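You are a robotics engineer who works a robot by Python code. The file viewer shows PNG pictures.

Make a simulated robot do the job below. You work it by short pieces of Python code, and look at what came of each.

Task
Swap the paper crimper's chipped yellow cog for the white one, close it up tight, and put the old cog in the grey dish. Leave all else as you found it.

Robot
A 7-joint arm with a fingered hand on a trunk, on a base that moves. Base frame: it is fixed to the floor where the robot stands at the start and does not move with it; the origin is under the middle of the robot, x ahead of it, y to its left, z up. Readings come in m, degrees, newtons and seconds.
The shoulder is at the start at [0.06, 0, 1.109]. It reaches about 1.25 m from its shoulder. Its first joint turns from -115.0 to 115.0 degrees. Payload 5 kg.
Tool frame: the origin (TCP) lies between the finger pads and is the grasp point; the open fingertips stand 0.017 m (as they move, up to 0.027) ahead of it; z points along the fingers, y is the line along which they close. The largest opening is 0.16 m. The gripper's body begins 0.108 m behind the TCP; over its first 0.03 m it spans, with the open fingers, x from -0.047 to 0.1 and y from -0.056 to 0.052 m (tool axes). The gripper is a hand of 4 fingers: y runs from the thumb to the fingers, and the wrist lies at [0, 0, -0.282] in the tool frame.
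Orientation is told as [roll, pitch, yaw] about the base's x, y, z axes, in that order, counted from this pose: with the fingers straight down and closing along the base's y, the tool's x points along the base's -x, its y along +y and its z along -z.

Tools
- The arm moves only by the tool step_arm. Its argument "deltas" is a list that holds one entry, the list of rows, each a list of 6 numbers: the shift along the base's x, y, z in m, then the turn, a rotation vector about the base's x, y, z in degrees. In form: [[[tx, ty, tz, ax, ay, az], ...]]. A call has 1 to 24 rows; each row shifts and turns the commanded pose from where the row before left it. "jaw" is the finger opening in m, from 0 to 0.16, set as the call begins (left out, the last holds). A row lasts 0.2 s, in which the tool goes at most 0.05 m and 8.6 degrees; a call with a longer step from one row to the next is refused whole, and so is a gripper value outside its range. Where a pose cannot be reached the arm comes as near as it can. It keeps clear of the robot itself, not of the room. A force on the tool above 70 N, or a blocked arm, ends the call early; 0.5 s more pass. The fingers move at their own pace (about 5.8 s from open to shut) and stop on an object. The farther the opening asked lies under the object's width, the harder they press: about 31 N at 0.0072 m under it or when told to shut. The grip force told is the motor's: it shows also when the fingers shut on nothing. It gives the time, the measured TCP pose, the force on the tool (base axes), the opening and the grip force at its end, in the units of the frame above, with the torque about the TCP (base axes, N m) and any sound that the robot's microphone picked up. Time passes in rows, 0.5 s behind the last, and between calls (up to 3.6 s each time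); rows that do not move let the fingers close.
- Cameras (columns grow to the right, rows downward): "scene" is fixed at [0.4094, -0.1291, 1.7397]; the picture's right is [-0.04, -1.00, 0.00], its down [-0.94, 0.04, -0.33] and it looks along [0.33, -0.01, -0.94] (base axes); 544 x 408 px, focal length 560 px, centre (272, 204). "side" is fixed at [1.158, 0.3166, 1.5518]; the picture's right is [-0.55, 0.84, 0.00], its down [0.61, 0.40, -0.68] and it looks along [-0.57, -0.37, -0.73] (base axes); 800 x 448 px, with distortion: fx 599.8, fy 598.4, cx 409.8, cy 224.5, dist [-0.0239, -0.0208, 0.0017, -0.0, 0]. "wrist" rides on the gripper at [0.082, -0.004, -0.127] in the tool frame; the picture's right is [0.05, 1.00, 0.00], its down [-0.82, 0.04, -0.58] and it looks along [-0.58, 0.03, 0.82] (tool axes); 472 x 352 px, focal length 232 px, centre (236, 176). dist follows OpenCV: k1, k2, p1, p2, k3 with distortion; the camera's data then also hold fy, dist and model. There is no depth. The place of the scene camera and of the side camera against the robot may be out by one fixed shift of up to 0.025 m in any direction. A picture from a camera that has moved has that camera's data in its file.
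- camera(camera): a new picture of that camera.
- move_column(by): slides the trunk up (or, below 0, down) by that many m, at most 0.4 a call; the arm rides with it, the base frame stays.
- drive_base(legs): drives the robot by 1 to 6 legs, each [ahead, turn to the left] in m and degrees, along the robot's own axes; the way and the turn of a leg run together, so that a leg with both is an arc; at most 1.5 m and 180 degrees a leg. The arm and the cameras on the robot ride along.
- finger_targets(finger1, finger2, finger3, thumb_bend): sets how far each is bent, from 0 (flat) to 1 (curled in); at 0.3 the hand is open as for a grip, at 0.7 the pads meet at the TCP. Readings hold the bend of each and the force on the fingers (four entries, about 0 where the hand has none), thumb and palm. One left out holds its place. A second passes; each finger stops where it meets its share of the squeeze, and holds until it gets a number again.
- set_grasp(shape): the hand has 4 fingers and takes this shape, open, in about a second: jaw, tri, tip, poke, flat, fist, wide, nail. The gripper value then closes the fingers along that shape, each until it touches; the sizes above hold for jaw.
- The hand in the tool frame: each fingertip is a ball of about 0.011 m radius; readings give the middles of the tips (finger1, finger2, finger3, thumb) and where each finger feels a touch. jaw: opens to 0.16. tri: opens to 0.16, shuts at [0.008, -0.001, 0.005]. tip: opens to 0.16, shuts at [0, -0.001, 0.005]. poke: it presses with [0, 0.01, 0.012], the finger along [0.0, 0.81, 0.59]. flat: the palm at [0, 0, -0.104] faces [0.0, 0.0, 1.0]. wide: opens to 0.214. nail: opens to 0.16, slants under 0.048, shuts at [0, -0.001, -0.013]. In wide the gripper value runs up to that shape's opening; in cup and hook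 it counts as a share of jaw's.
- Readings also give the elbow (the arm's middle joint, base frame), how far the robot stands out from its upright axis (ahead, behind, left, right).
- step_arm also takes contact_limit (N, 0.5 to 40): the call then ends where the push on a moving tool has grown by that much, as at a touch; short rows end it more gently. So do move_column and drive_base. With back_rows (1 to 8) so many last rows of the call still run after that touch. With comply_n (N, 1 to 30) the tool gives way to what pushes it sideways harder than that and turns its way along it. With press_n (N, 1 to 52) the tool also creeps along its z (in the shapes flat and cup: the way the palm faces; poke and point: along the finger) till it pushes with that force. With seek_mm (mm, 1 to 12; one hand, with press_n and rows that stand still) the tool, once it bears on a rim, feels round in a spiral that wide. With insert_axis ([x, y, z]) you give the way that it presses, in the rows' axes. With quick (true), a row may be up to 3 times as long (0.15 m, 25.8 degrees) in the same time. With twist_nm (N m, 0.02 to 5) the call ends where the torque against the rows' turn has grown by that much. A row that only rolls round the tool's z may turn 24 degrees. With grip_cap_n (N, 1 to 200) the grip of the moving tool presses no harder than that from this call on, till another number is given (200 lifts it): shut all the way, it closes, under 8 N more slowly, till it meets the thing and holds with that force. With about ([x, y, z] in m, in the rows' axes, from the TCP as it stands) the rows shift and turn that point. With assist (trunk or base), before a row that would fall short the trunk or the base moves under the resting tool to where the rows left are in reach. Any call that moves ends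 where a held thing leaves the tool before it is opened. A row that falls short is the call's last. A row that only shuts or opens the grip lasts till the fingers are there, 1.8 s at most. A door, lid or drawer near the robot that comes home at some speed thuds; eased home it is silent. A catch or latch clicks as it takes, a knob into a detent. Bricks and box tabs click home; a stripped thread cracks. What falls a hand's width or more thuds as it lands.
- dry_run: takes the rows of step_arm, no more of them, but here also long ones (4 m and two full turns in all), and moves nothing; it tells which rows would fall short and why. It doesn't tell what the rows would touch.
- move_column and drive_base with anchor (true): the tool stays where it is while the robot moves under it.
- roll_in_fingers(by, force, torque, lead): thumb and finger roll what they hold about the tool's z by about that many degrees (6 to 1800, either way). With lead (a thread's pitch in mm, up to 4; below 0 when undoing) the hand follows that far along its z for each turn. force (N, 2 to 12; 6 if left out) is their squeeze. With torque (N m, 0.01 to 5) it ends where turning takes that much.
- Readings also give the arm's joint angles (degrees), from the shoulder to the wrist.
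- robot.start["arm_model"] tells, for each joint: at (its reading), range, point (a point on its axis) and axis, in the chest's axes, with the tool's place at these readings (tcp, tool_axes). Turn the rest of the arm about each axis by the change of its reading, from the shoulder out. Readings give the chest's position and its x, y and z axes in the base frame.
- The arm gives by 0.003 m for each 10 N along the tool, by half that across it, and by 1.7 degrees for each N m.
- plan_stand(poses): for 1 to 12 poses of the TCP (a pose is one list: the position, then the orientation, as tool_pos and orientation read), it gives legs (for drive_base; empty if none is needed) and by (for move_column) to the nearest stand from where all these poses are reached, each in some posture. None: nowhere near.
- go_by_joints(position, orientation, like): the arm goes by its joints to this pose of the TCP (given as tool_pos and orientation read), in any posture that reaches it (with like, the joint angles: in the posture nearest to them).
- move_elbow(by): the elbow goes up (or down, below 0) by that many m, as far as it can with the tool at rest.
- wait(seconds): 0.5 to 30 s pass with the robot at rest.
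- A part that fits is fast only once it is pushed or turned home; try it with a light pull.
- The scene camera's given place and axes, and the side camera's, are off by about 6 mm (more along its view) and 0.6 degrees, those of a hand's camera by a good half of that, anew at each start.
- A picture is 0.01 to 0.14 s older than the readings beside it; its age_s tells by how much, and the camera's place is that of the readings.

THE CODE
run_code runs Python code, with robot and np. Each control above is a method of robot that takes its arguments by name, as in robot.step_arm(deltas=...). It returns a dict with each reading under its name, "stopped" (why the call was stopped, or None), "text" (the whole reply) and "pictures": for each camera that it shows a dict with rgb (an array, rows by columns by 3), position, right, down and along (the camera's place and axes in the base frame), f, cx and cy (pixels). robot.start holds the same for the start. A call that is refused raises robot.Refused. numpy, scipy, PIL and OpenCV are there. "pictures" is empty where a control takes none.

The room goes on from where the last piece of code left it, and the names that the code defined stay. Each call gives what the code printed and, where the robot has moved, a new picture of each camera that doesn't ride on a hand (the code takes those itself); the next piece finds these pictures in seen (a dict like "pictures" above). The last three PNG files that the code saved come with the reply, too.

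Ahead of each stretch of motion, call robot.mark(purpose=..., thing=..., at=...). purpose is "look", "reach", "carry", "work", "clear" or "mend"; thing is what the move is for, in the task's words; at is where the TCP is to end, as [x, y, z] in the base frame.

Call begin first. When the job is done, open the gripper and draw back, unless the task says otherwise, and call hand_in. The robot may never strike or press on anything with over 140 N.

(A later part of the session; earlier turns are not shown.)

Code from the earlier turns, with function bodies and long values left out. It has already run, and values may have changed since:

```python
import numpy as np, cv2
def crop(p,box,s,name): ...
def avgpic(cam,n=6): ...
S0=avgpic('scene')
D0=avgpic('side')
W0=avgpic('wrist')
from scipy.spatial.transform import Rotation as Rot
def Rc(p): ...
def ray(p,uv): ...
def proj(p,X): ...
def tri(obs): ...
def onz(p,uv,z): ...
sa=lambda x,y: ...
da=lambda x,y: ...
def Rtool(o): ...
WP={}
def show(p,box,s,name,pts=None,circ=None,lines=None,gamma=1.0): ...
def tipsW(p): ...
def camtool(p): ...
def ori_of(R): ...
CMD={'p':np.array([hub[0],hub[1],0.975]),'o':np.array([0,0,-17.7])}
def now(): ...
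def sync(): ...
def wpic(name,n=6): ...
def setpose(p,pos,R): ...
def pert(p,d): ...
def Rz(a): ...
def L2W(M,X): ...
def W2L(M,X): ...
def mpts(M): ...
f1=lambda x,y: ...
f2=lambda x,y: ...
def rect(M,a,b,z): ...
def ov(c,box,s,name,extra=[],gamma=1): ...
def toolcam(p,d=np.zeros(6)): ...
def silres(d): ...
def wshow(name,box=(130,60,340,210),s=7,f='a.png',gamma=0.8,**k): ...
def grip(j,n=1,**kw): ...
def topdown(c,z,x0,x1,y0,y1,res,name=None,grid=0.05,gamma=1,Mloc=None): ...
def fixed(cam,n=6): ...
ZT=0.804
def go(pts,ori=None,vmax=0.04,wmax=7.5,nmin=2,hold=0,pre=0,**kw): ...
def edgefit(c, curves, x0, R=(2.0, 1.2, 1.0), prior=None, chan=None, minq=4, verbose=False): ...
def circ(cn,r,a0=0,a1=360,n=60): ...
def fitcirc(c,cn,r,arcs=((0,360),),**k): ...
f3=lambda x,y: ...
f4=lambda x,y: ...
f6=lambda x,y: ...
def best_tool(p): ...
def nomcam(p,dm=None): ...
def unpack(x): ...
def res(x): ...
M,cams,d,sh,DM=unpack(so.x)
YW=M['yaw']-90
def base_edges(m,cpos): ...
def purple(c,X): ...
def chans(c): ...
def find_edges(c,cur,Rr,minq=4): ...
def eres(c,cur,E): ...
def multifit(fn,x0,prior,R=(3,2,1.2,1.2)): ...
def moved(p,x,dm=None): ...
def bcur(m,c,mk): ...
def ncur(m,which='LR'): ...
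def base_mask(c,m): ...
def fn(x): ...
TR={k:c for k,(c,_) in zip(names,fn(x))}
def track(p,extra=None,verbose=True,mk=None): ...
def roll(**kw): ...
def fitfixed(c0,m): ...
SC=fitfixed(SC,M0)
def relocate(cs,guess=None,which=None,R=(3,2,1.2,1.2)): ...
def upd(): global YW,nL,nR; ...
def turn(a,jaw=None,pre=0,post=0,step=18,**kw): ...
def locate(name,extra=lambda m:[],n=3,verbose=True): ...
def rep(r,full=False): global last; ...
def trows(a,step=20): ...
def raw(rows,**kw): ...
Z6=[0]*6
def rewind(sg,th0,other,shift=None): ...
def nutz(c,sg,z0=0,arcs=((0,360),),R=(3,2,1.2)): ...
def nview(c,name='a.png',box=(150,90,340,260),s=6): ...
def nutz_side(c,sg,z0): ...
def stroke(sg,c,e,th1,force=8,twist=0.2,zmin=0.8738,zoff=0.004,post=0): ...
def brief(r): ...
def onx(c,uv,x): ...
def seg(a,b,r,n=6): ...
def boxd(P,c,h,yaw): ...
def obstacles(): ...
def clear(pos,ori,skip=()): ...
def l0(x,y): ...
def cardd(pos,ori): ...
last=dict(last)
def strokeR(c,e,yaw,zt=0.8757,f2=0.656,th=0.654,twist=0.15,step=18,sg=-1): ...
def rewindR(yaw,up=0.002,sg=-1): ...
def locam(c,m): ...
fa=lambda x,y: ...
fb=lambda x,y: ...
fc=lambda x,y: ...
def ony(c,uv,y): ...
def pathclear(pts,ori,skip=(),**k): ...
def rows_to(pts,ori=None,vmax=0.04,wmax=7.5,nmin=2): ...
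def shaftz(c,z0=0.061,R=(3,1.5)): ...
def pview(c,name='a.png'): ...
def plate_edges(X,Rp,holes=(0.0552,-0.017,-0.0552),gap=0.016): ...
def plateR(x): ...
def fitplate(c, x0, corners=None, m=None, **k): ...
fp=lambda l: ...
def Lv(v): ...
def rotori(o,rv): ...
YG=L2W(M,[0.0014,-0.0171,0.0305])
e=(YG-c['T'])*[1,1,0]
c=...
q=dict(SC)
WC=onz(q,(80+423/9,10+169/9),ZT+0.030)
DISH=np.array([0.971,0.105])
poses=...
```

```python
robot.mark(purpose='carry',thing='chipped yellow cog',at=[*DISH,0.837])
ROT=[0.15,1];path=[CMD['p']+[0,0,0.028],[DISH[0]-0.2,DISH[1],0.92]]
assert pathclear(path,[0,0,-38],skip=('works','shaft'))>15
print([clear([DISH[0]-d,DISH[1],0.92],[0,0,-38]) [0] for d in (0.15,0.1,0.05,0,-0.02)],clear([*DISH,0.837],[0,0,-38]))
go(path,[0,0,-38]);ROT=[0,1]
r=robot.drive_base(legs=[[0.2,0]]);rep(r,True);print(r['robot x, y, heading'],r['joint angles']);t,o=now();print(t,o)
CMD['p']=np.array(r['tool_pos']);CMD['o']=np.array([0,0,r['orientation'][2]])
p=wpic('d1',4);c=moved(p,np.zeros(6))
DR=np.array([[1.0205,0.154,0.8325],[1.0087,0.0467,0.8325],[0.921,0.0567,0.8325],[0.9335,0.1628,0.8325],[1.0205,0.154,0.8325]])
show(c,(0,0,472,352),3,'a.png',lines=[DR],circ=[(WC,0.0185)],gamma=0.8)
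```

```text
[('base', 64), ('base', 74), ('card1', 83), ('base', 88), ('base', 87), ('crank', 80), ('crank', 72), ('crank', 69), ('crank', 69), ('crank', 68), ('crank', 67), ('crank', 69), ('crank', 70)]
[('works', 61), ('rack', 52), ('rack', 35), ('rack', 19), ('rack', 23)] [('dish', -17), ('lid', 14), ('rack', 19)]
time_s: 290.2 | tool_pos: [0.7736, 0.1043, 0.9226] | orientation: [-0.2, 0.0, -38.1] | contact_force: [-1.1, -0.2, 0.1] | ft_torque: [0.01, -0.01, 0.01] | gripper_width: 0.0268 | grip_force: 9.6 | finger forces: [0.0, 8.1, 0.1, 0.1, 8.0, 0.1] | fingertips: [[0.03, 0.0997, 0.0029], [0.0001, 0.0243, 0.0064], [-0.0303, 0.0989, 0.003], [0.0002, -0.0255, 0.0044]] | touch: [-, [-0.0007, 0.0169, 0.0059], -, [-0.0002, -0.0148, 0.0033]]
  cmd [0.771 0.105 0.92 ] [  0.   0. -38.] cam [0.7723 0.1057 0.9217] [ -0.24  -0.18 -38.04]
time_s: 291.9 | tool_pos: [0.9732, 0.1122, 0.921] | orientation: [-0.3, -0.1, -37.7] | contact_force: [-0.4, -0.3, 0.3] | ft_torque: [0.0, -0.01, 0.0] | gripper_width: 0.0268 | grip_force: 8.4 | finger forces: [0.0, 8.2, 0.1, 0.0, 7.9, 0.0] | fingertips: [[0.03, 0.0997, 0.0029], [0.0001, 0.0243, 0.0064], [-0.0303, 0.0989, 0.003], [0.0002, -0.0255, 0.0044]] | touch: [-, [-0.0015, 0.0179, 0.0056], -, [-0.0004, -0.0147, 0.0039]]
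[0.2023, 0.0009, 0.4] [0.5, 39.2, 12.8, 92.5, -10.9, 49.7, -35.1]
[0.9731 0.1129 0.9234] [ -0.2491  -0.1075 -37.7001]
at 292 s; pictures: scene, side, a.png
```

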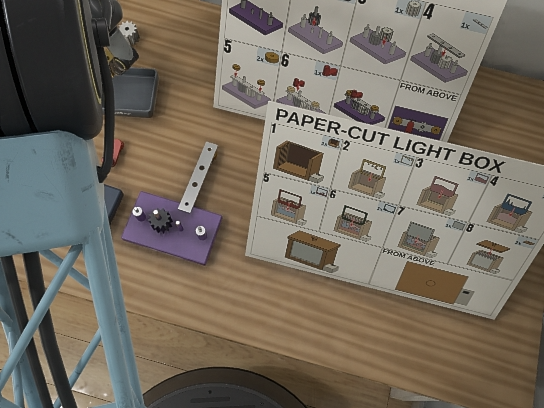

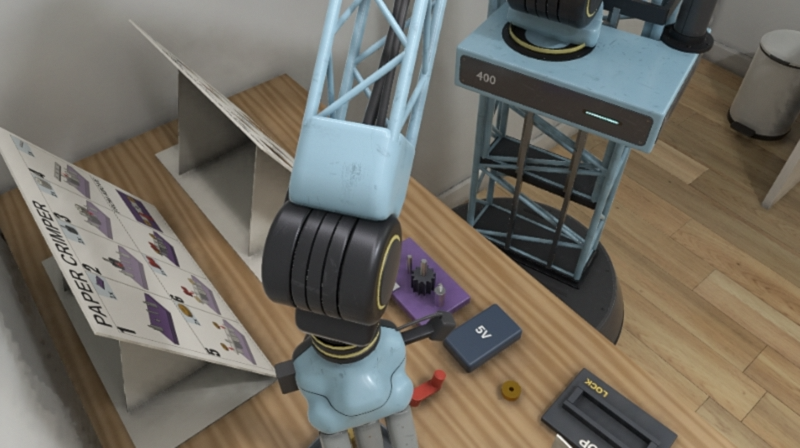

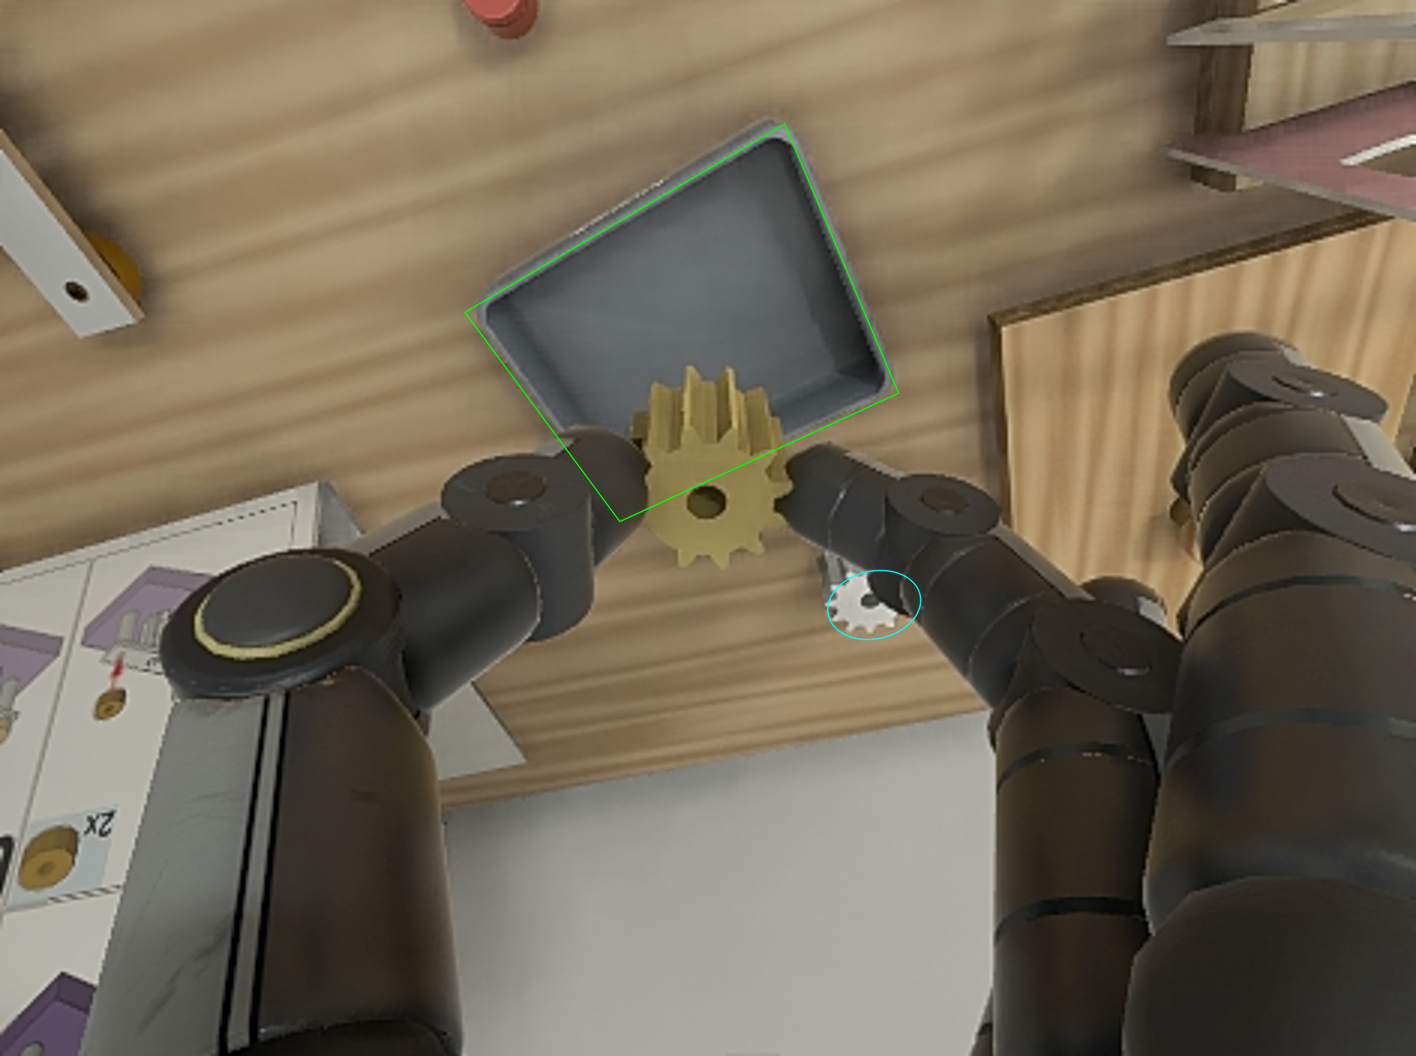

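```python
DISH=np.array([0.970,0.1048])
go([[*DISH,0.89],[*DISH,0.847]],[0,0,-38],vmax=0.02)
go([*DISH,0.833],vmax=0.002,contact_limit=2,hold=2)
p=wpic('d2',3);show(p,(100,40,380,280),4,'a.png',gamma=0.8)
```

```text
time_s: 293.4 | tool_pos: [0.9694, 0.1058, 0.8459] | orientation: [-0.3, -0.1, -37.7] | contact_force: [0.2, 0.5, 0.4] | ft_torque: [-0.01, 0.0, -0.01] | gripper_width: 0.0268 | grip_force: 9.2 | finger forces: [0.0, 8.2, 0.0, 0.1, 7.9, 0.0] | fingertips: [[0.03, 0.0997, 0.0029], [0.0001, 0.0243, 0.0064], [-0.0303, 0.0989, 0.003], [0.0002, -0.0255, 0.0044]] | touch: [-, [-0.0002, 0.0172, 0.0063], -, [0.0001, -0.014, 0.0042]]
  cmd [0.97   0.1048 0.847 ] [  0.   0. -38.] cam [0.9711 0.1063 0.8466] [ -0.19  -0.07 -37.85]
time_s: 295.9 | tool_pos: [0.97, 0.1054, 0.8337] | orientation: [-0.2, -0.1, -37.7] | contact_force: [-0.1, -0.9, 0.8] | ft_torque: [0.01, -0.03, 0.01] | gripper_width: 0.0268 | grip_force: 8.6 | finger forces: [0.0, 8.5, 0.1, 0.1, 8.3, 0.1] | fingertips: [[0.03, 0.0997, 0.0029], [0.0001, 0.0243, 0.0064], [-0.0303, 0.0989, 0.003], [0.0002, -0.0255, 0.0044]] | touch: [-, [-0.0004, 0.0167, 0.0057], -, [0.0002, -0.0149, 0.0045]] | stopped in row 10: the force on the tool changed by as much as was asked; the commanded pose now lies on the row's line, as far along as the tool got
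  cmd [0.97   0.1048 0.8344] [  0.   0. -38.] cam [0.9695 0.1067 0.8363] [ -0.16  -0.09 -37.69]
at 296 s; pictures: scene, side, a.png
```

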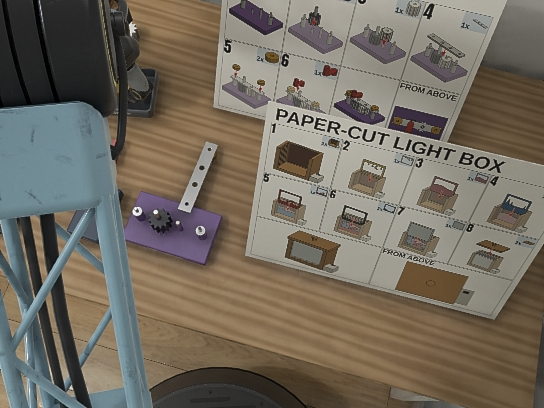

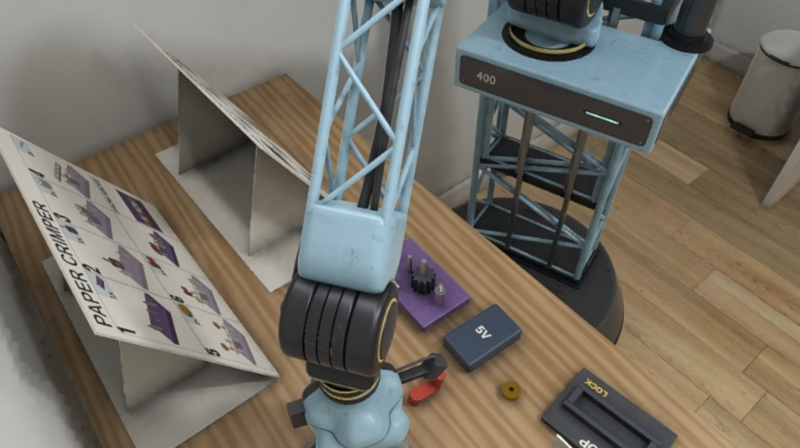

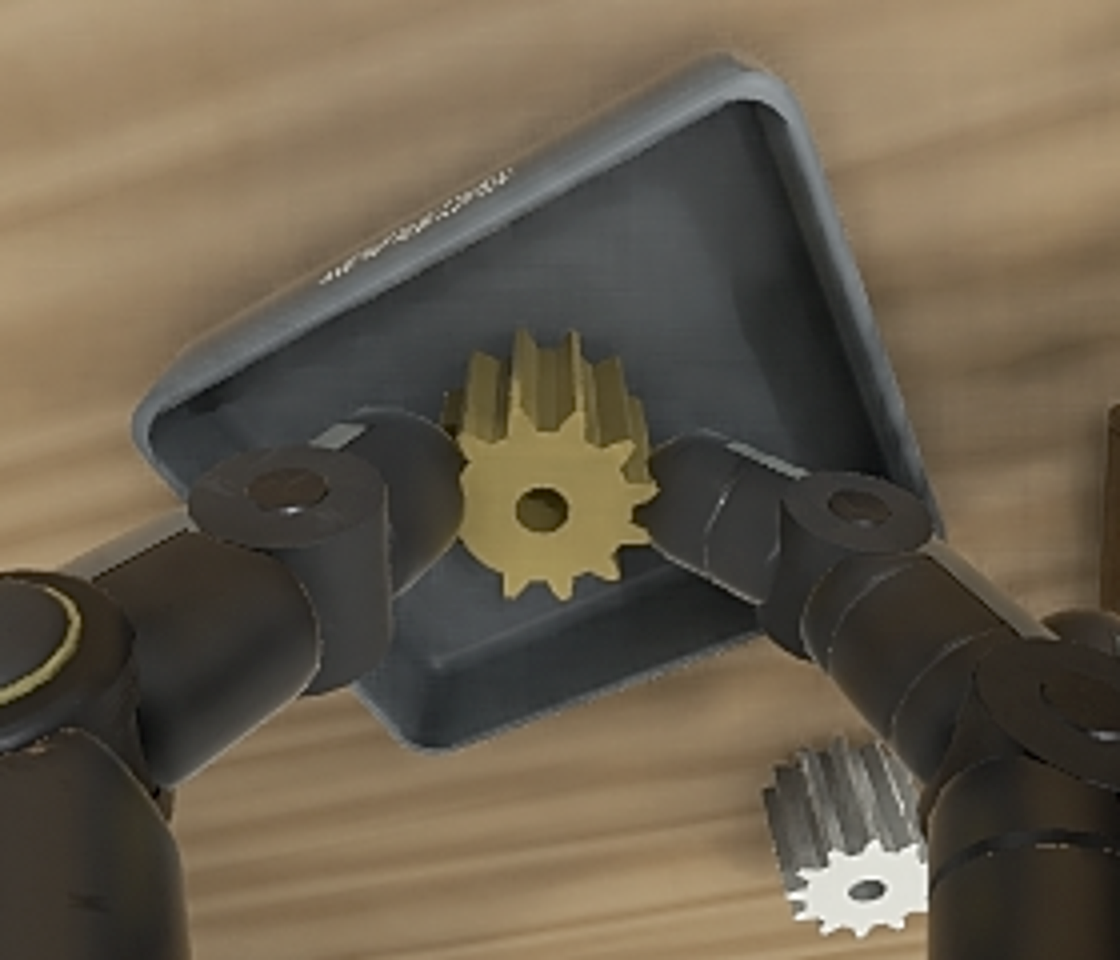

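```python
robot.mark(purpose='clear',thing='chipped yellow cog',at=[*DISH,0.89])
r=raw([Z6],jaw=0.041)
p=wpic('d3',5);c3=moved(p,np.zeros(6));c1=moved(WP['d1'],np.zeros(6));c2=moved(WP['d2'],np.zeros(6))
print('far edge',onz(c1,(445/3,808/3),ZT),onz(c1,(985/3,711/3),ZT))
q=dict(SC);q['rgb']=S0['rgb']
print(tri([(c2,(100+867/4,40+889/4)),(c1,(871/3,601/3)),(q,(80+423/9,10+169/9))]))
print('knob',tri([(q,(158/2.5,25/2.5)),(W0,(443/2.5,800/2.5))]),onz(q,(162/2.5,42/2.5),ZT+0.008))
topdown(c2,0.833,1.07,1.13,0.075,0.135,0.0001,'a.png',grid=0.01);topdown(q,0.833,1.07,1.13,0.075,0.135,0.0001,'b.png',grid=0.01)
show(c3,(0,0,472,352),3,'c.png',gamma=0.8)
```

```text
time_s: 297.5 | tool_pos: [0.9699, 0.1055, 0.8333] | orientation: [-0.3, -0.1, -37.7] | contact_force: [0.0, 0.9, 0.2] | mean force: [-0.07, -0.11, 0.69] | ft_torque: [0.02, -0.03, -0.02] | gripper_width: 0.0411 | grip_force: 0.1 | finger forces: [0.1, 0.0, 0.0, 0.0, 0.1, 0.0] | fingertips: [[0.0293, 0.1239, -0.0145], [0.0, 0.0309, 0.0061], [-0.0298, 0.1235, -0.0139], [0.0, -0.033, 0.004]]
far edge [ 1.1252 -0.183   0.804 ] [1.2241 0.1125 0.804 ]
(array([1.0991, 0.1052, 0.8306]), [array([0.9, 0.8]), array([0.5, 0.3]), array([0.6, 0.8])])
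knob (array([1.142 , 0.2248, 0.8341]), [array([2.3, 1.8]), array([1.1, 1.5])]) [1.1481 0.2341 0.812 ]
at 298 s; pictures: scene, side, a.png, b.png, c.png
```

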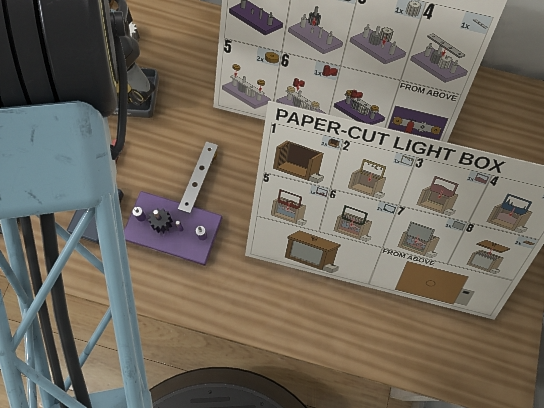

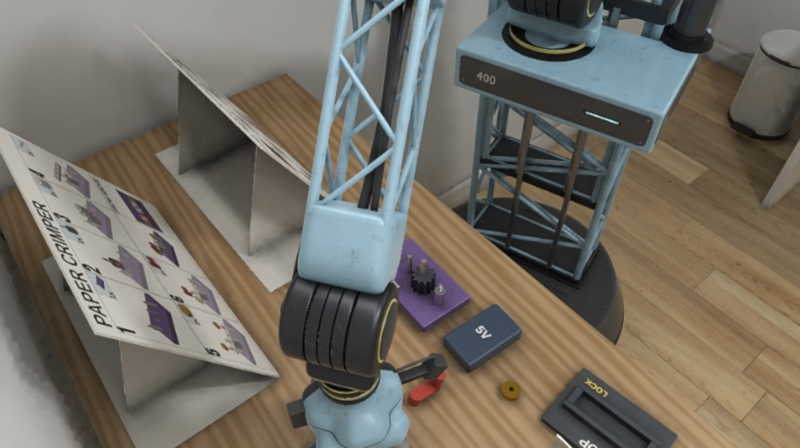

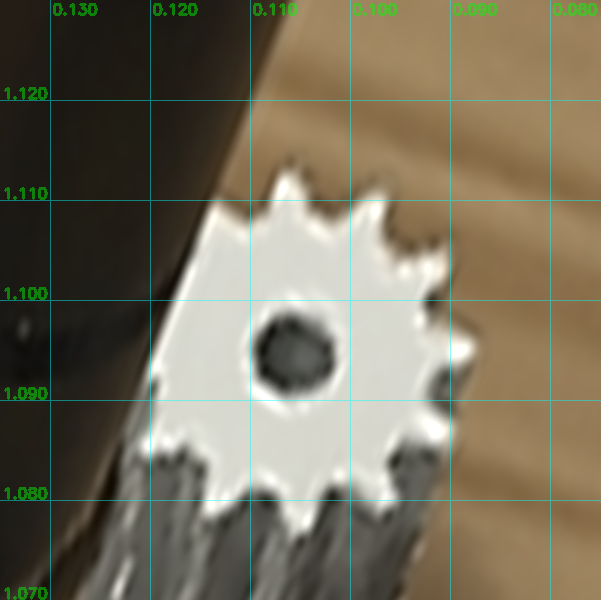

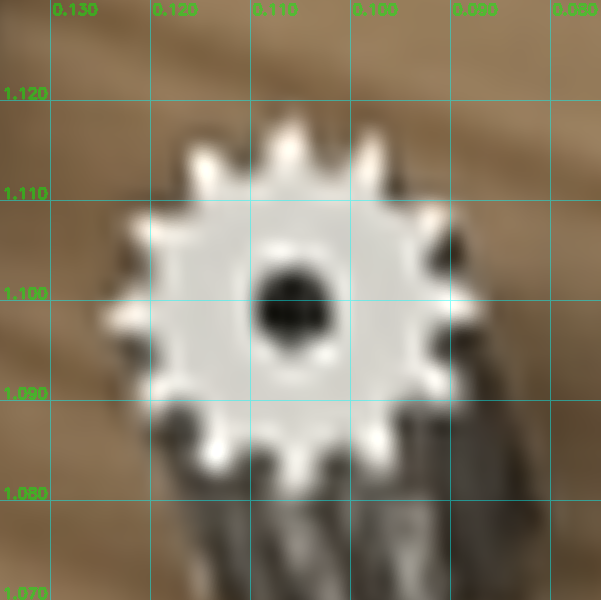

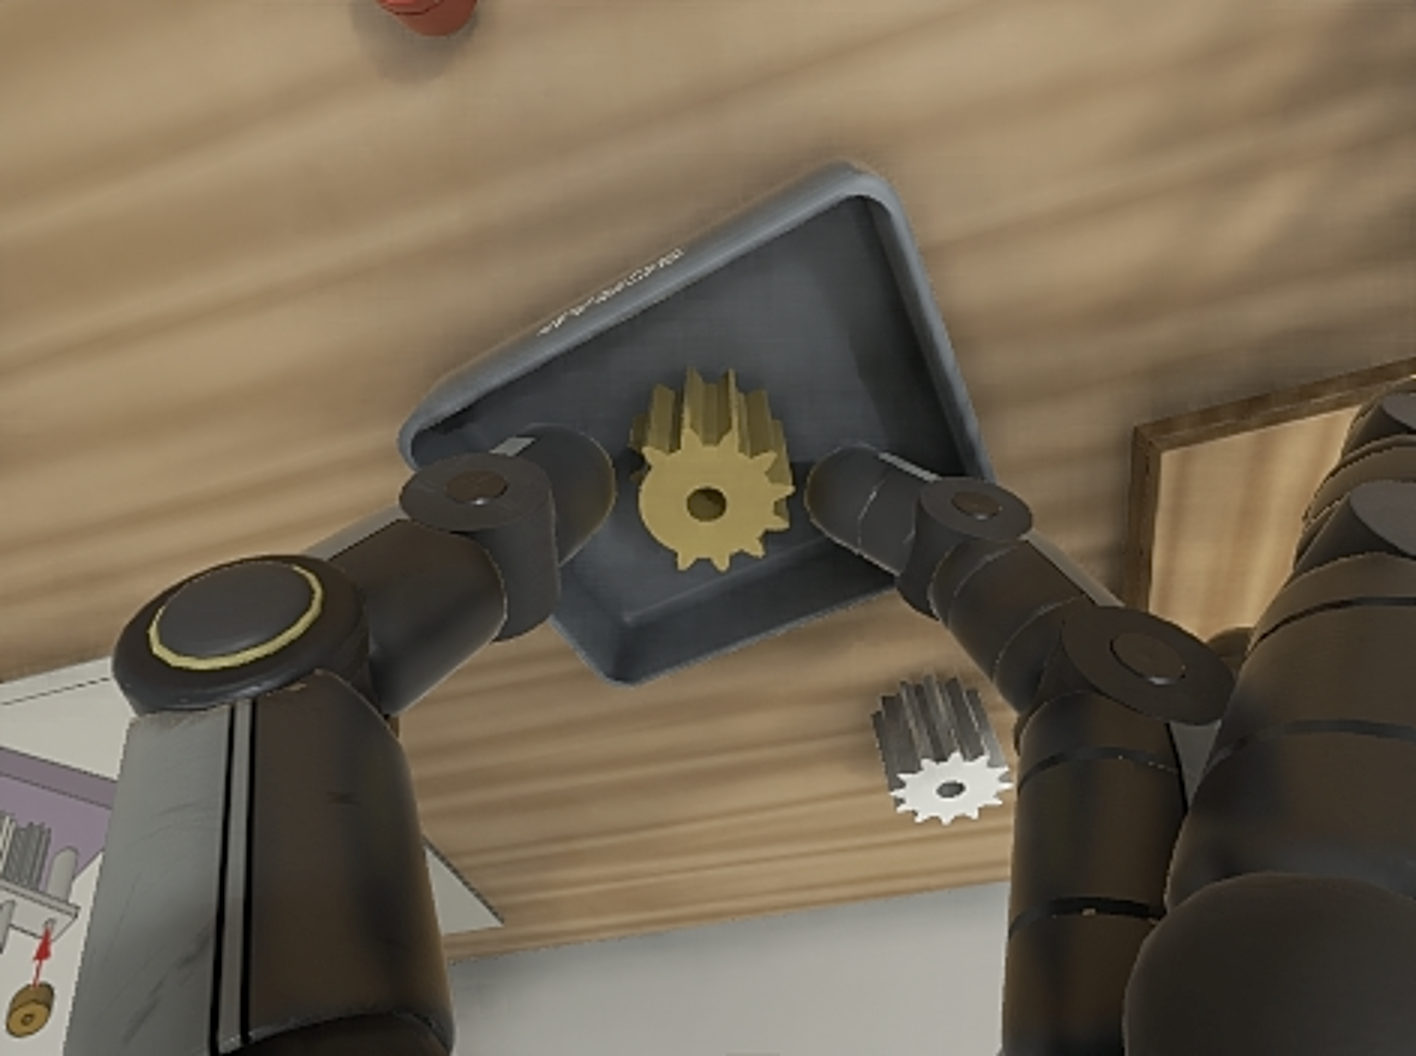

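```python
WC=np.array([1.098,0.1055,0.8325])
robot.mark(purpose='reach',thing='white cog',at=list(WC))
path=[CMD['p']+[0,0,0.055],[*WC[:2],0.888],[*WC[:2],0.868]]
print(robot.dry_run(deltas=[rows_to(path+[WC],[0,0,-44.5])])['text'])
go(path,[0,0,-44.5],vmax=0.03,hold=2)
p=wpic('w1',5);c=moved(p,np.zeros(6));print(last['joint angles'])
topdown(c,0.8325,1.07,1.13,0.075,0.135,0.0001,'a.png',grid=0.01)
show(c,(0,0,472,352),3,'c.png',gamma=0.8,circ=[([1.147,0.232,0.83],0.012)])
```

```text
every row is in reach
fingertips at the last pose, as now bent (base frame): [[1.164, 0.215, 0.846], [1.12, 0.128, 0.827], [1.207, 0.173, 0.846], [1.075, 0.082, 0.829]]
time_s: 299.9 | tool_pos: [1.0981, 0.1055, 0.8674] | orientation: [-0.2, 0.0, -44.6] | contact_force: [0.3, 0.0, 0.3] | mean force: [0.21, 0.02, -0.39] | ft_torque: [-0.02, 0.04, -0.03] | gripper_width: 0.041 | grip_force: 0.0 | finger forces: [0.0, 0.0, 0.1, 0.0, 0.0, 0.0] | fingertips: [[0.0294, 0.123, -0.0135], [0.0, 0.0309, 0.0061], [-0.0296, 0.1224, -0.0117], [0.0, -0.033, 0.004]]
  cmd [1.098  0.1055 0.868 ] [  0.    0.  -44.5] cam [1.099  0.1054 0.8683] [ -0.31  -0.03 -44.48]
[-1.1, 55.2, 10.3, 67.8, -10.2, 57.9, -32.5]
at 300 s; pictures: scene, side, a.png, c.png
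```

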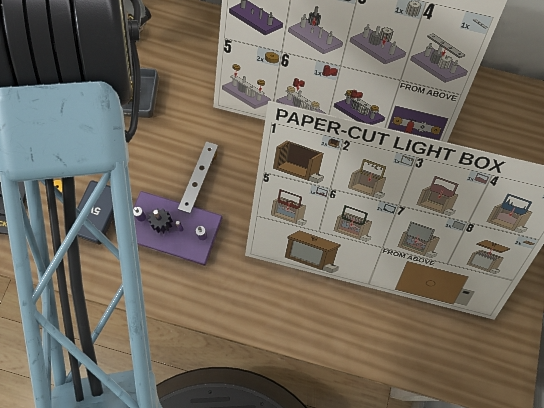

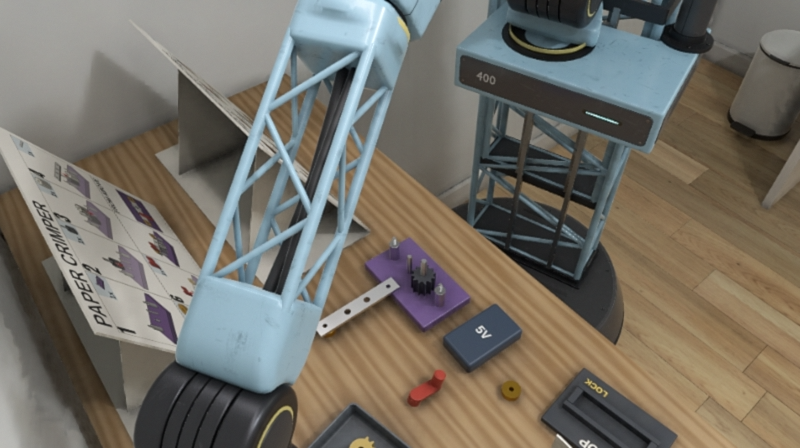

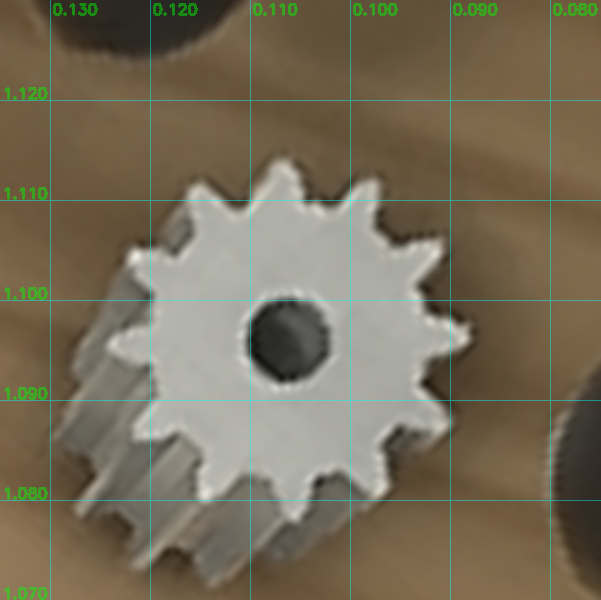

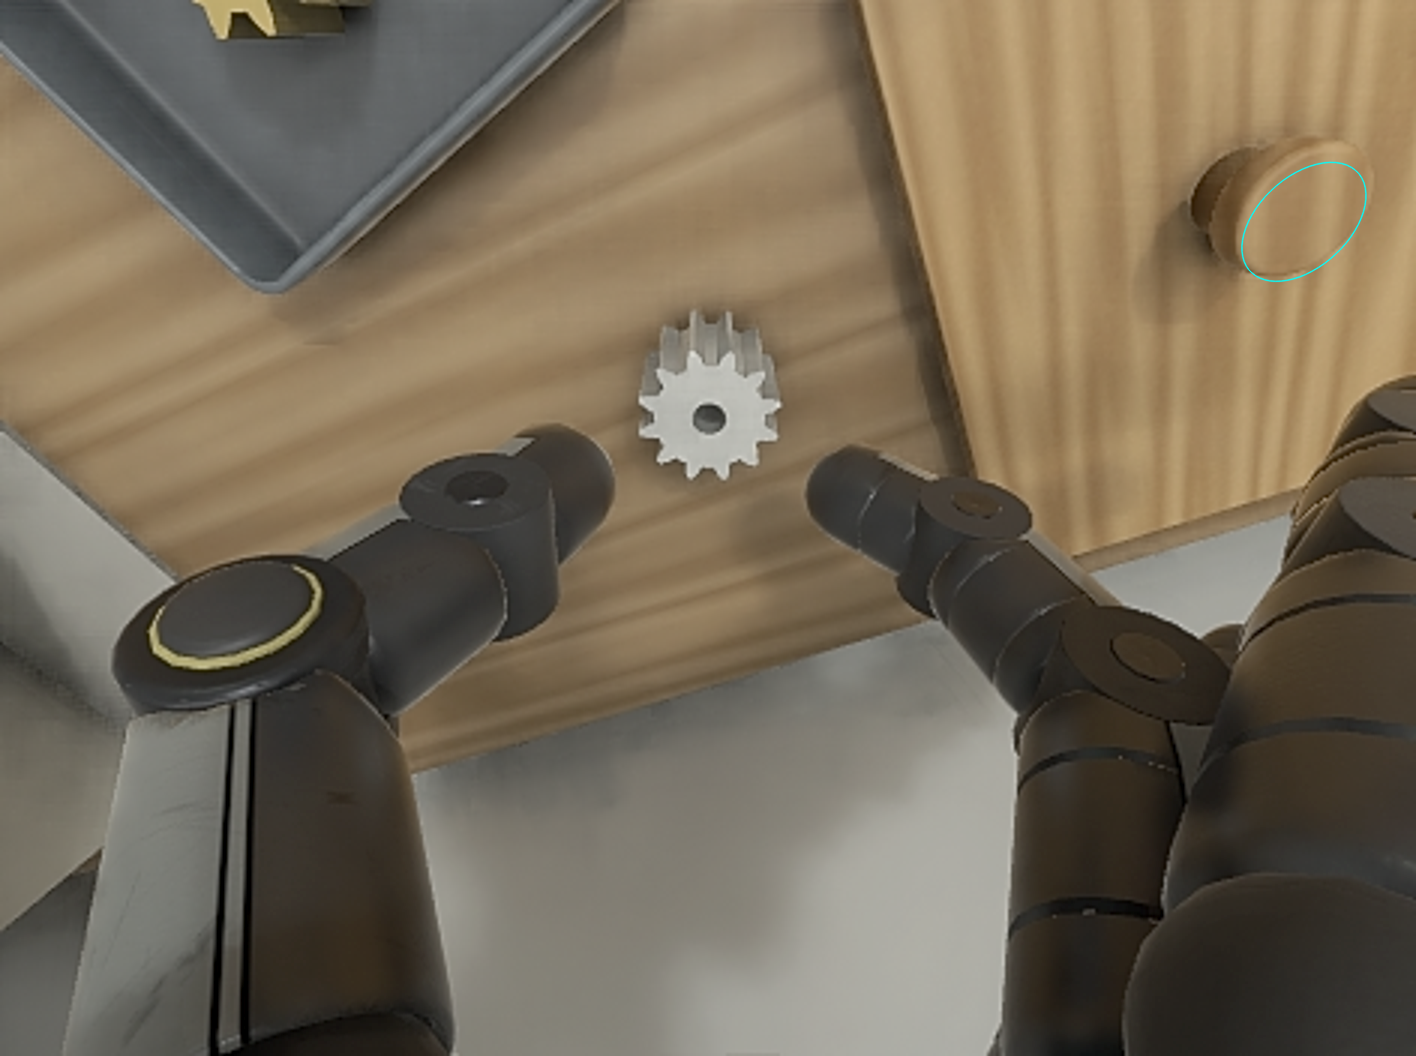

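```python
CG=dict(rt=0.0185,rr=0.0142,wt=0.0008,wr=0.0022,rh=0.0042)
def cog_edges(X,Rg,g=CG,teeth=range(12),hole=True,z=0):
    out=[];f=lambda P,k:(np.array(P)@Rz(30*k).T+[0,0,z])@Rg.T+X
    for k in teeth:
        for s in (1,-1):
            a=np.array([g['rr'],s*g['wr'],0]);b=np.array([g['rt'],s*g['wt'],0]);out.append(f(np.linspace(a*0.85+b*0.15,a*0.12+b*0.88,4),k))
        out.append(f(np.linspace([g['rt'],-0.0003,0],[g['rt'],0.0003,0],2),k))
        out.append(f(circ([0,0,0],g['rr'],12,18,3),k))
    if hole: out.append(f(circ([0,0,0],g['rh'],n=30),0))
    return out
cl=locam(TR['y1'],dict(M,x=0.7065,y=0.0168,yaw=-19.976))
x=multifit(lambda x:[(cl,[(e,'rgb') for e in cog_edges(np.r_[x[:2],0.0305],Rz(x[2]),dict(zip(('rt','rr','wt','wr'),x[3:])),teeth=range(-4,4),hole=False)])],[0,-0.0175,19,0.0185,0.0142,0.0008,0.0022],lambda x:np.zeros(1),R=(1.2,1,1));print(x*1000)
CG.update(zip(('rt','rr','wt','wr'),x[3:]))
def fitcog(c,X0,ph,zsd=0.002,teeth=range(12),hole=True,R=(1.5,1.2,1)):
    x0=np.r_[X0,ph]
    x=multifit(lambda x:[(c,[(e,'rgb') for e in cog_edges(x[:3],Rz(x[3]),teeth=teeth,hole=hole)])],x0,lambda x:(x-x0)/[0.005,0.005,zsd,10],R=R);print('cog',x,'sd',multifit.sd,'cost',round(multifit.cost,1));return x
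x=fitcog(c,[1.0961,0.1062,0.8325],2)
WC=x[:3].copy();CMD['p']=c['T'].copy()
go([*WC[:2],WC[2]+0.0003],[0,0,x[3]-45.5],vmax=0.012,jaw=0.046,hold=2,pre=1)
p=wpic('w2',5);c=moved(p,np.zeros(6));x=fitcog(c,WC,x[3],R=(2.5,1.5,1));print((x[:3]-c['T'])@c['R'])
show(c,(150,90,340,240),7,'a.png',lines=cog_edges(x[:3],Rz(x[3])),gamma=0.8)
```

```text
[   -0.1591   -17.4787 20203.8059    18.468     14.1599     0.8163
     2.3083]
cog [1.097  0.1054 0.83   1.815 ] sd [0.0002 0.0002 0.0005 0.186 ] cost 9.0
time_s: 302.1 | tool_pos: [1.0957, 0.1067, 0.831] | orientation: [-0.2, 0.0, -44.0] | contact_force: [0.4, -0.2, -0.8] | mean force: [-0.07, -0.21, -0.25] | ft_torque: [0.04, 0.01, -0.02] | gripper_width: 0.0455 | grip_force: 0.1 | finger forces: [0.0, 0.0, 0.0, 0.1, 0.1, 0.0] | fingertips: [[0.0294, 0.123, -0.0135], [0.0, 0.0341, 0.0059], [-0.0296, 0.1224, -0.0117], [0.0001, -0.0349, 0.0035]]
  cmd [1.097  0.1054 0.8303] [  0.      0.    -43.685] cam [1.0958 0.1073 0.8317] [ -0.1   -0.08 -44.01]
cog [1.0982 0.1056 0.8296 1.8739] sd [0.0002 0.0001 0.0003 0.1605] cost 8.6
[-0.0017  0.0009  0.001 ]
at 302 s; pictures: scene, side, a.png
```

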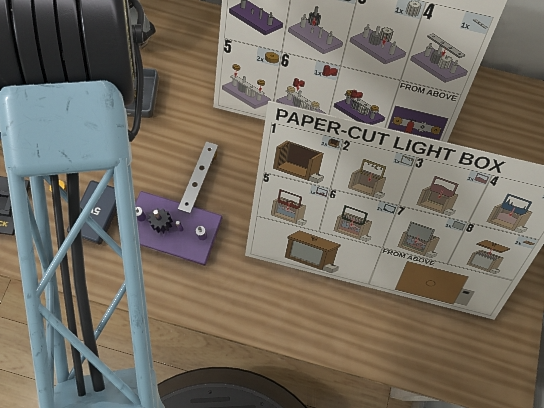

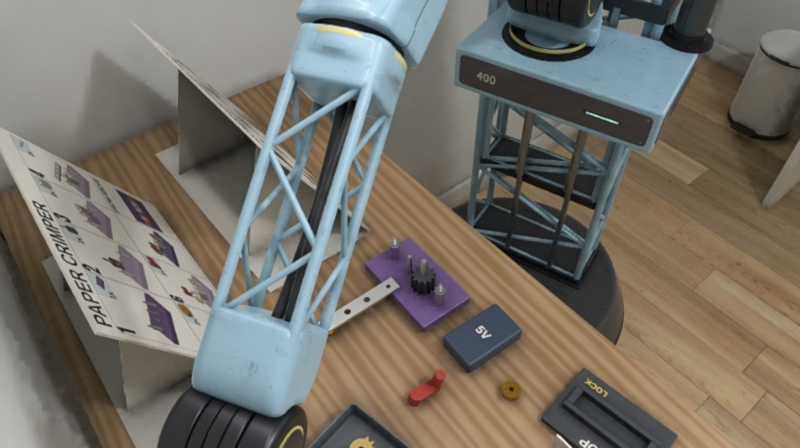

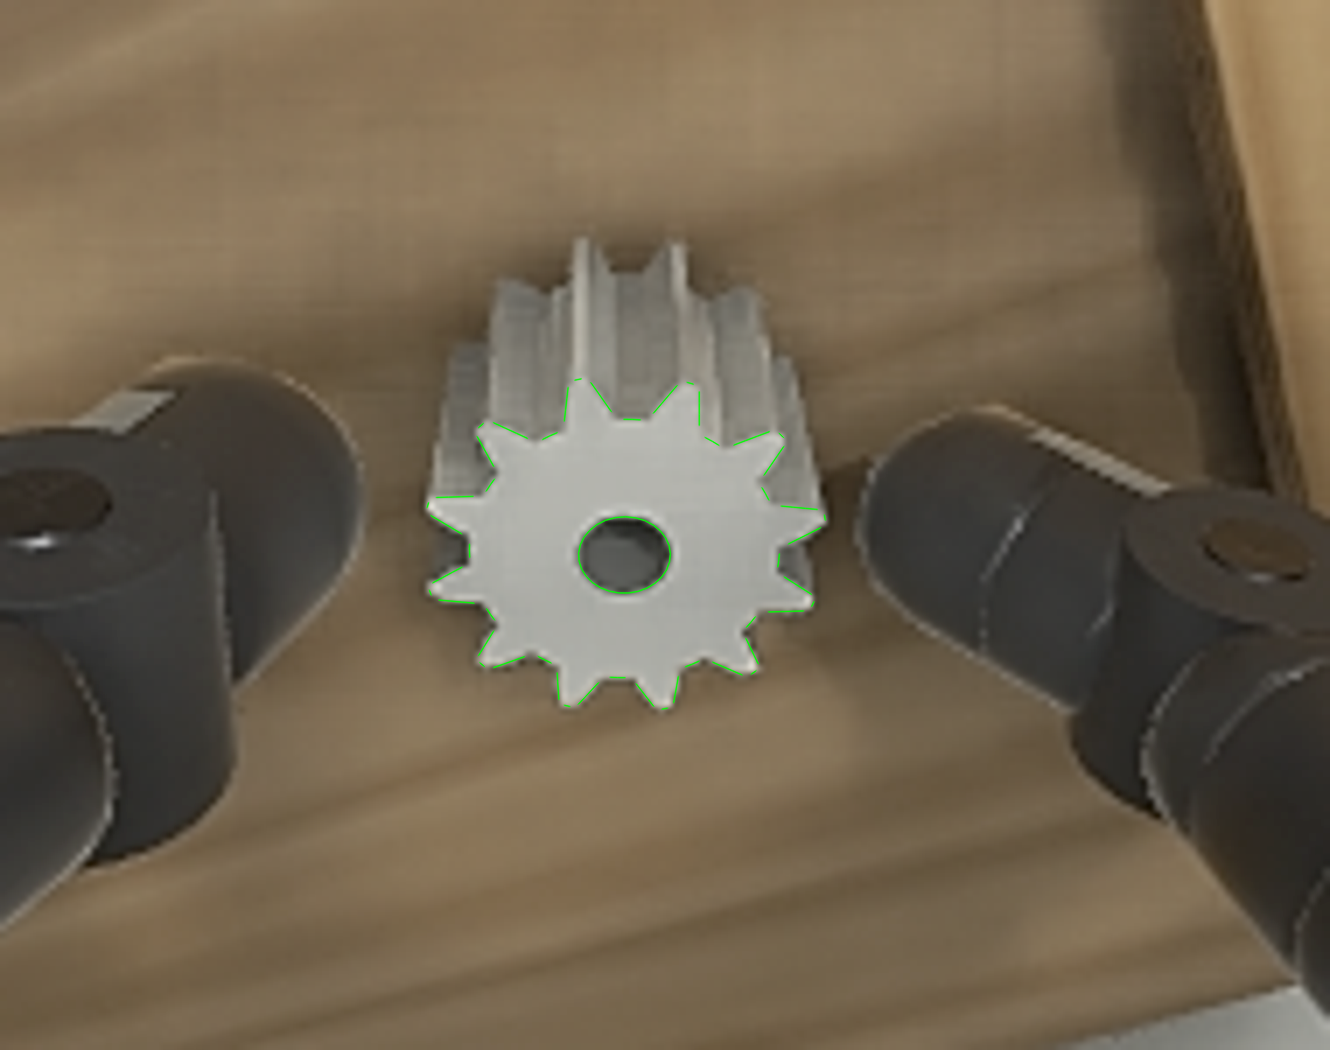

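```python
def cog_bottom(X,Rg,h,ks):
    out=[];f=lambda P,k:(np.array(P)@Rz(30*k).T+[0,0,-h])@Rg.T+X;g=CG
    for k in ks: out.append(f(np.linspace([g['rt'],-0.0004,0],[g['rt'],0.0004,0],4),k))
    k=ks[1];out.append(f(circ([0,0,0],g['rr'],11,19,8),k))
    for k,s in ((ks[1],1),(ks[2],-1),(ks[0],1),(ks[3],-1)):
        a=np.array([g['rr'],s*g['wr'],0]);b=np.array([g['rt'],s*g['wt'],0]);out.append(f(np.linspace(a*0.85+b*0.15,a*0.12+b*0.88,6),k))
    return out
xw=x.copy();cw2=c
h=multifit(lambda y:[(c,[(e,'yb') for e in cog_bottom(x[:3],Rz(x[3]),y[0],(3,4,5,6))])],[0.026],lambda y:np.zeros(1),R=(2.5,1.2));print(h)
h=multifit(lambda y:[(c,[(e,'rgb') for e in cog_bottom(x[:3],Rz(x[3]),y[0],(3,4,5,6))])],h,lambda y:np.zeros(1),R=(1.5,1.2));print(h);HC=h[0]
e=x[:3]-c['T'];CMD['p']=c['T'].copy()
r=raw([[*(0.9*e[:2]),-0.0005,0,0,0]]+[Z6]*4,jaw=0.0,grip_cap_n=11)
ff=r['finger forces'];assert min(ff[1],ff[4])>3
PIN=L2W(M,[0,-0.0169,0.0387])
robot.mark(purpose='carry',thing='white cog',at=list(L2W(M,[0,-0.0169,0.031])))
ROT=[0.4,0.95];path=[CMD['p']+[0,0,0.09],[PIN[0]+0.08,PIN[1]+0.0,0.92],[*PIN[:2],0.915],[*PIN[:2],0.893]]
assert pathclear(path,[0,0,YW],skip=('works','shaft','lid'))>8
go(path,[0,0,YW],hold=3);ROT=[0,1]
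c=locate('w3',n=6);CMD['p']=c['T'].copy();print(last['joint angles']);pview(c)
```

```text
[0.0302]
[0.0303]
time_s: 303.5 | tool_pos: [1.0986, 0.1056, 0.8305] | orientation: [-0.2, 0.0, -44.0] | contact_force: [0.3, -0.6, 0.2] | mean force: [0.18, 0.11, 0.01] | ft_torque: [0.01, 0.0, 0.01] | gripper_width: 0.0292 | grip_force: 10.9 | finger forces: [0.1, 10.3, 0.1, 0.0, 10.1, 0.0] | fingertips: [[0.03, 0.1101, -0.0025], [-0.0005, 0.0249, 0.0058], [-0.0297, 0.113, -0.0051], [0.0001, -0.0276, 0.0043]] | touch: [-, [0.0009, 0.0178, 0.0055], -, [-0.0001, -0.0181, 0.0034]]
[('dish', 49), ('dish', 57), ('dish', 71), ('dish', 83), ('dish', 72), ('dish', 66), ('dish', 66), ('dish', 65), ('dish', 65), ('dish', 65), ('dish', 65), ('dish', 65), ('dish', 66), ('card2_1', 60), ('card2_1', 71), ('base', 82), ('card1', 74), ('base', 65), ('base', 58)]
time_s: 308.1 | tool_pos: [0.7018, 0.001, 0.8942] | orientation: [-0.3, 0.1, -110.2] | contact_force: [-0.3, 0.1, -0.4] | mean force: [-0.18, 0.05, -0.57] | ft_torque: [0.02, -0.02, 0.01] | gripper_width: 0.0286 | grip_force: 11.0 | finger forces: [0.0, 10.4, 0.0, 0.1, 10.4, 0.0] | fingertips: [[0.0299, 0.0996, 0.0029], [-0.0005, 0.0249, 0.0058], [-0.03, 0.0944, 0.0045], [0.0001, -0.0276, 0.0043]] | touch: [-, [0.0002, 0.018, 0.0054], -, [0.0007, -0.0173, 0.0046]]
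  cmd [0.7004 0.0006 0.893 ] [   0.        0.     -110.0027] cam [0.7004 0.0044 0.8956] [  -0.4    -0.1  -110.16]
crimper [  0.7064   0.0168 -19.8994] moved [0.2 0.3 0.1] tool [0.7005 0.0018 0.8941] [  -0.3    0.  -110.2] true-cmd [0.  1.1 1.1] true-read [-1.3  0.8 -0.1] cost 11
[-3.4, 18.4, -4.4, 135.3, 3.5, 26.7, 16.8]
at 308 s; pictures: scene, side, a.png
```

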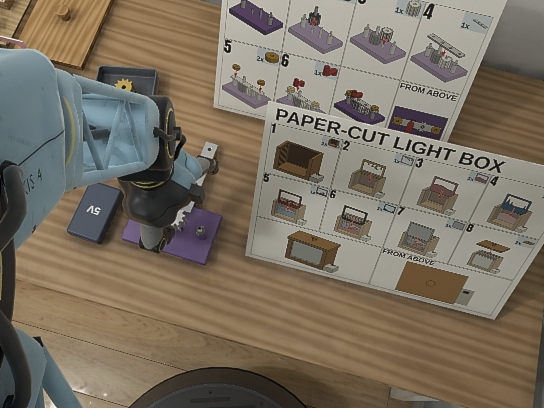

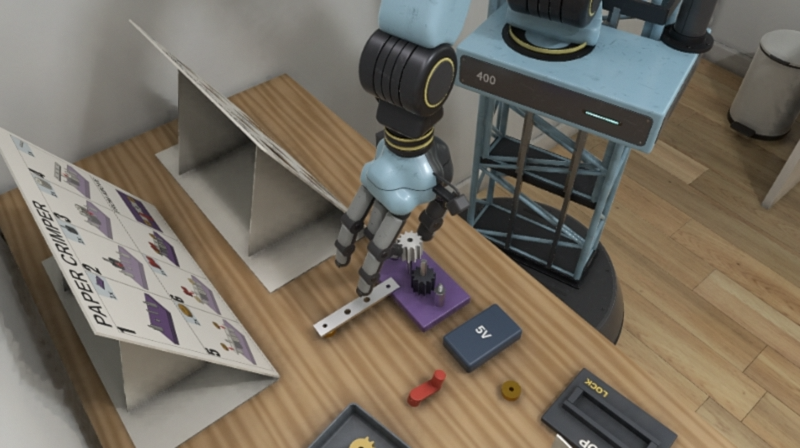

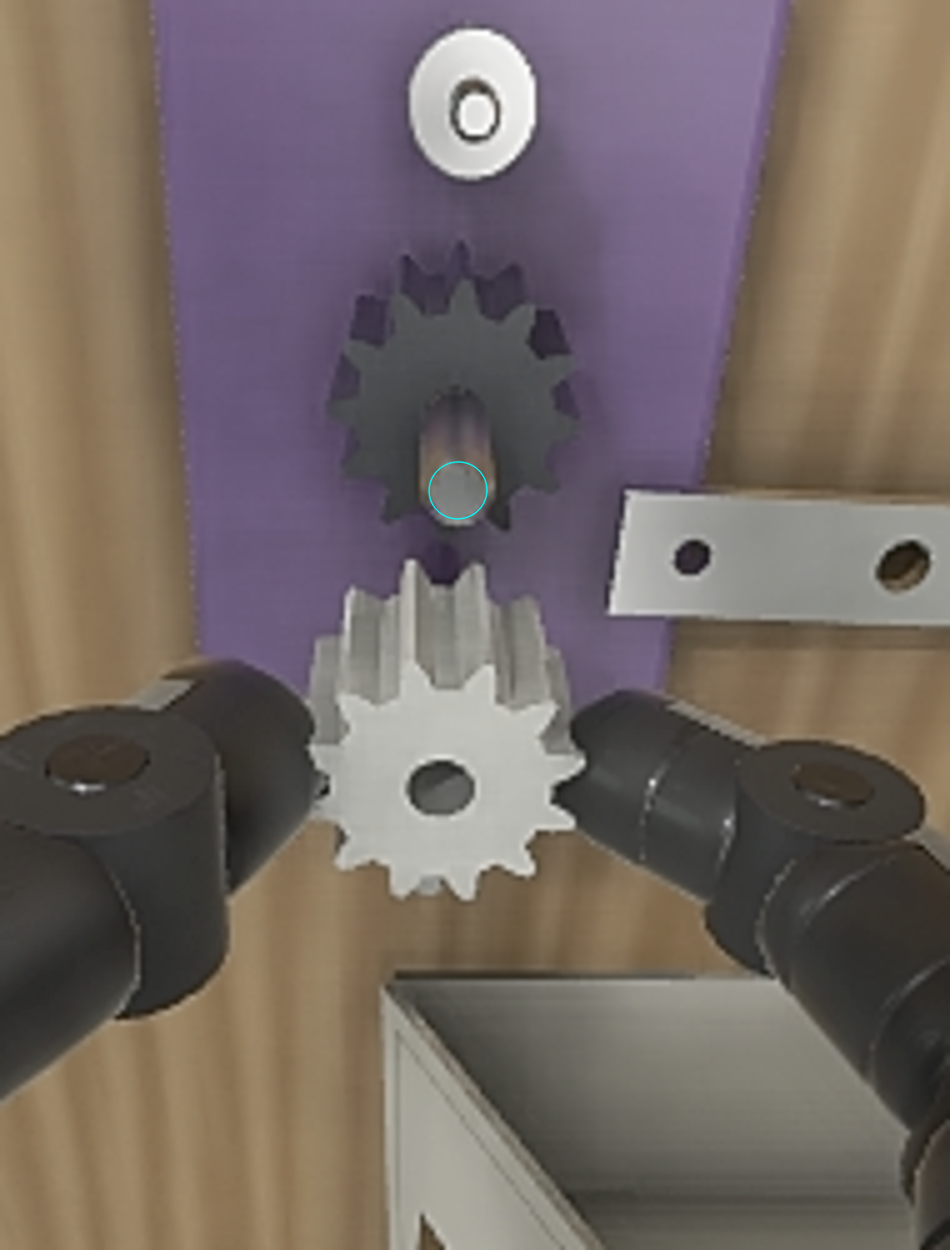

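```python
def cogR(x): return Rot.from_euler('xy',x[3:5],degrees=True).as_matrix()@Rz(x[5])
def fitheld(c,x0,teeth=range(12),m=None):
    cl=locam(c,m or M);x0=np.array(x0,float)
    x=multifit(lambda x:[(cl,[(e,'rgb') for e in cog_edges(x[:3],cogR(x),teeth=teeth)+cog_bottom(x[:3],cogR(x),HC,(1,2,3,4))])],x0,lambda x:(x-x0)/[0.003,0.003,0.002,2,2,10],R=(2.5,1.5,1,1))
    b=x[:3]-cogR(x)[:,2]*HC;print('top',(x[:3]*1000).round(2),'bottom',(b*1000).round(2),x[3:].round(2),'sd',(multifit.sd*[1e3,1e3,1e3,1,1,1]).round(2),'tcp',(W2L(m or M,c['T'])*1000).round(1));return x,b
def refs(c,m=None):
    cl=locam(c,m or M);o={}
    for nm,cn,rr in [('post',[0,0.0552,0.032],0.008),('stud',[0,0.0552,0.0459],0.0021),('shaft',[0,0.0169,0.061],0.0035)]:
        a,b=fitcirc(cl,np.array(cn),rr,R=(1.2,1.0));print(nm,(a*1000).round(2),round(b*1000,2),end='; ')
    print();return cl
cl=refs(c);xd=fitcog(cl,[0,0.0169,0.0305],0,zsd=0.0001,teeth=range(-2,9),hole=False)
xh,b=fitheld(c,[*W2L(M,c['T'])-[0,0,0.0005],0,0,15])
show(cl,(195,20,285,200),7,'a.png',lines=cog_edges(xh[:3],cogR(xh))+cog_bottom(xh[:3],cogR(xh),HC,(1,2,3,4))+cog_edges(xd[:3],Rz(xd[3]),hole=False),circ=[([0,-0.0169,0],0.0038),([0,0.0552,0.032],0.008)],gamma=0.7)
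print('old cog on the pin, for comparison')
c4=track(WP['y4']);refs(c4);fitheld(c4,[*W2L(M,c4['T'])-[0.001,0,0.0005],0,0,19],teeth=range(-4,5))
sl=locam(c['fx'][1],M);show(sl,(380,220,450,300),12,'b.png',circ=[(xh[:3],0.0042),(xh[:3],0.0185),(b,0.0185),([0,-0.0169,0.0387],0.003)],gamma=0.8)
```

```text
post [-0.04 54.85 32.  ] 7.74; stud [-0.02 54.81 45.9 ] 2.06; shaft [-0.04 16.64 61.  ] 3.34; 
cog [ 0.0001  0.0167  0.0305 -1.178 ] sd [0.0001 0.0001 0.0001 0.2024] cost 7.8
top [ -0.39 -16.47  76.  ] bottom [ -0.81 -16.38  45.71] [ 0.17  0.79 14.6 ] sd [0.04 0.18 0.28 0.19 0.23 0.19] tcp [ -0.5 -16.2  76.6]
old cog on the pin, for comparison
[22, 26, 0, 19] tool [0.7026 0.0005 0.8674] [  -0.15   -0.14 -106.21] true-cmd [ 0.6  0.3 -1.2] true-read [-0.3  0.3 -1. ] sd [0.14 0.3  0.27] cost 3.9
post [-0.01 55.22 32.  ] 7.73; stud [-0.03 55.19 45.9 ] 2.12; shaft [ 0.1  16.48 61.  ] 3.64; 
top [  0.43 -17.34  48.67] bottom [  0.78 -17.66  18.39] [-0.6  -0.66 19.19] sd [0.06 0.25 0.41 0.3  0.39 0.21] tcp [  2.  -16.7  50. ]
at 308 s; pictures: a.png, b.png
```

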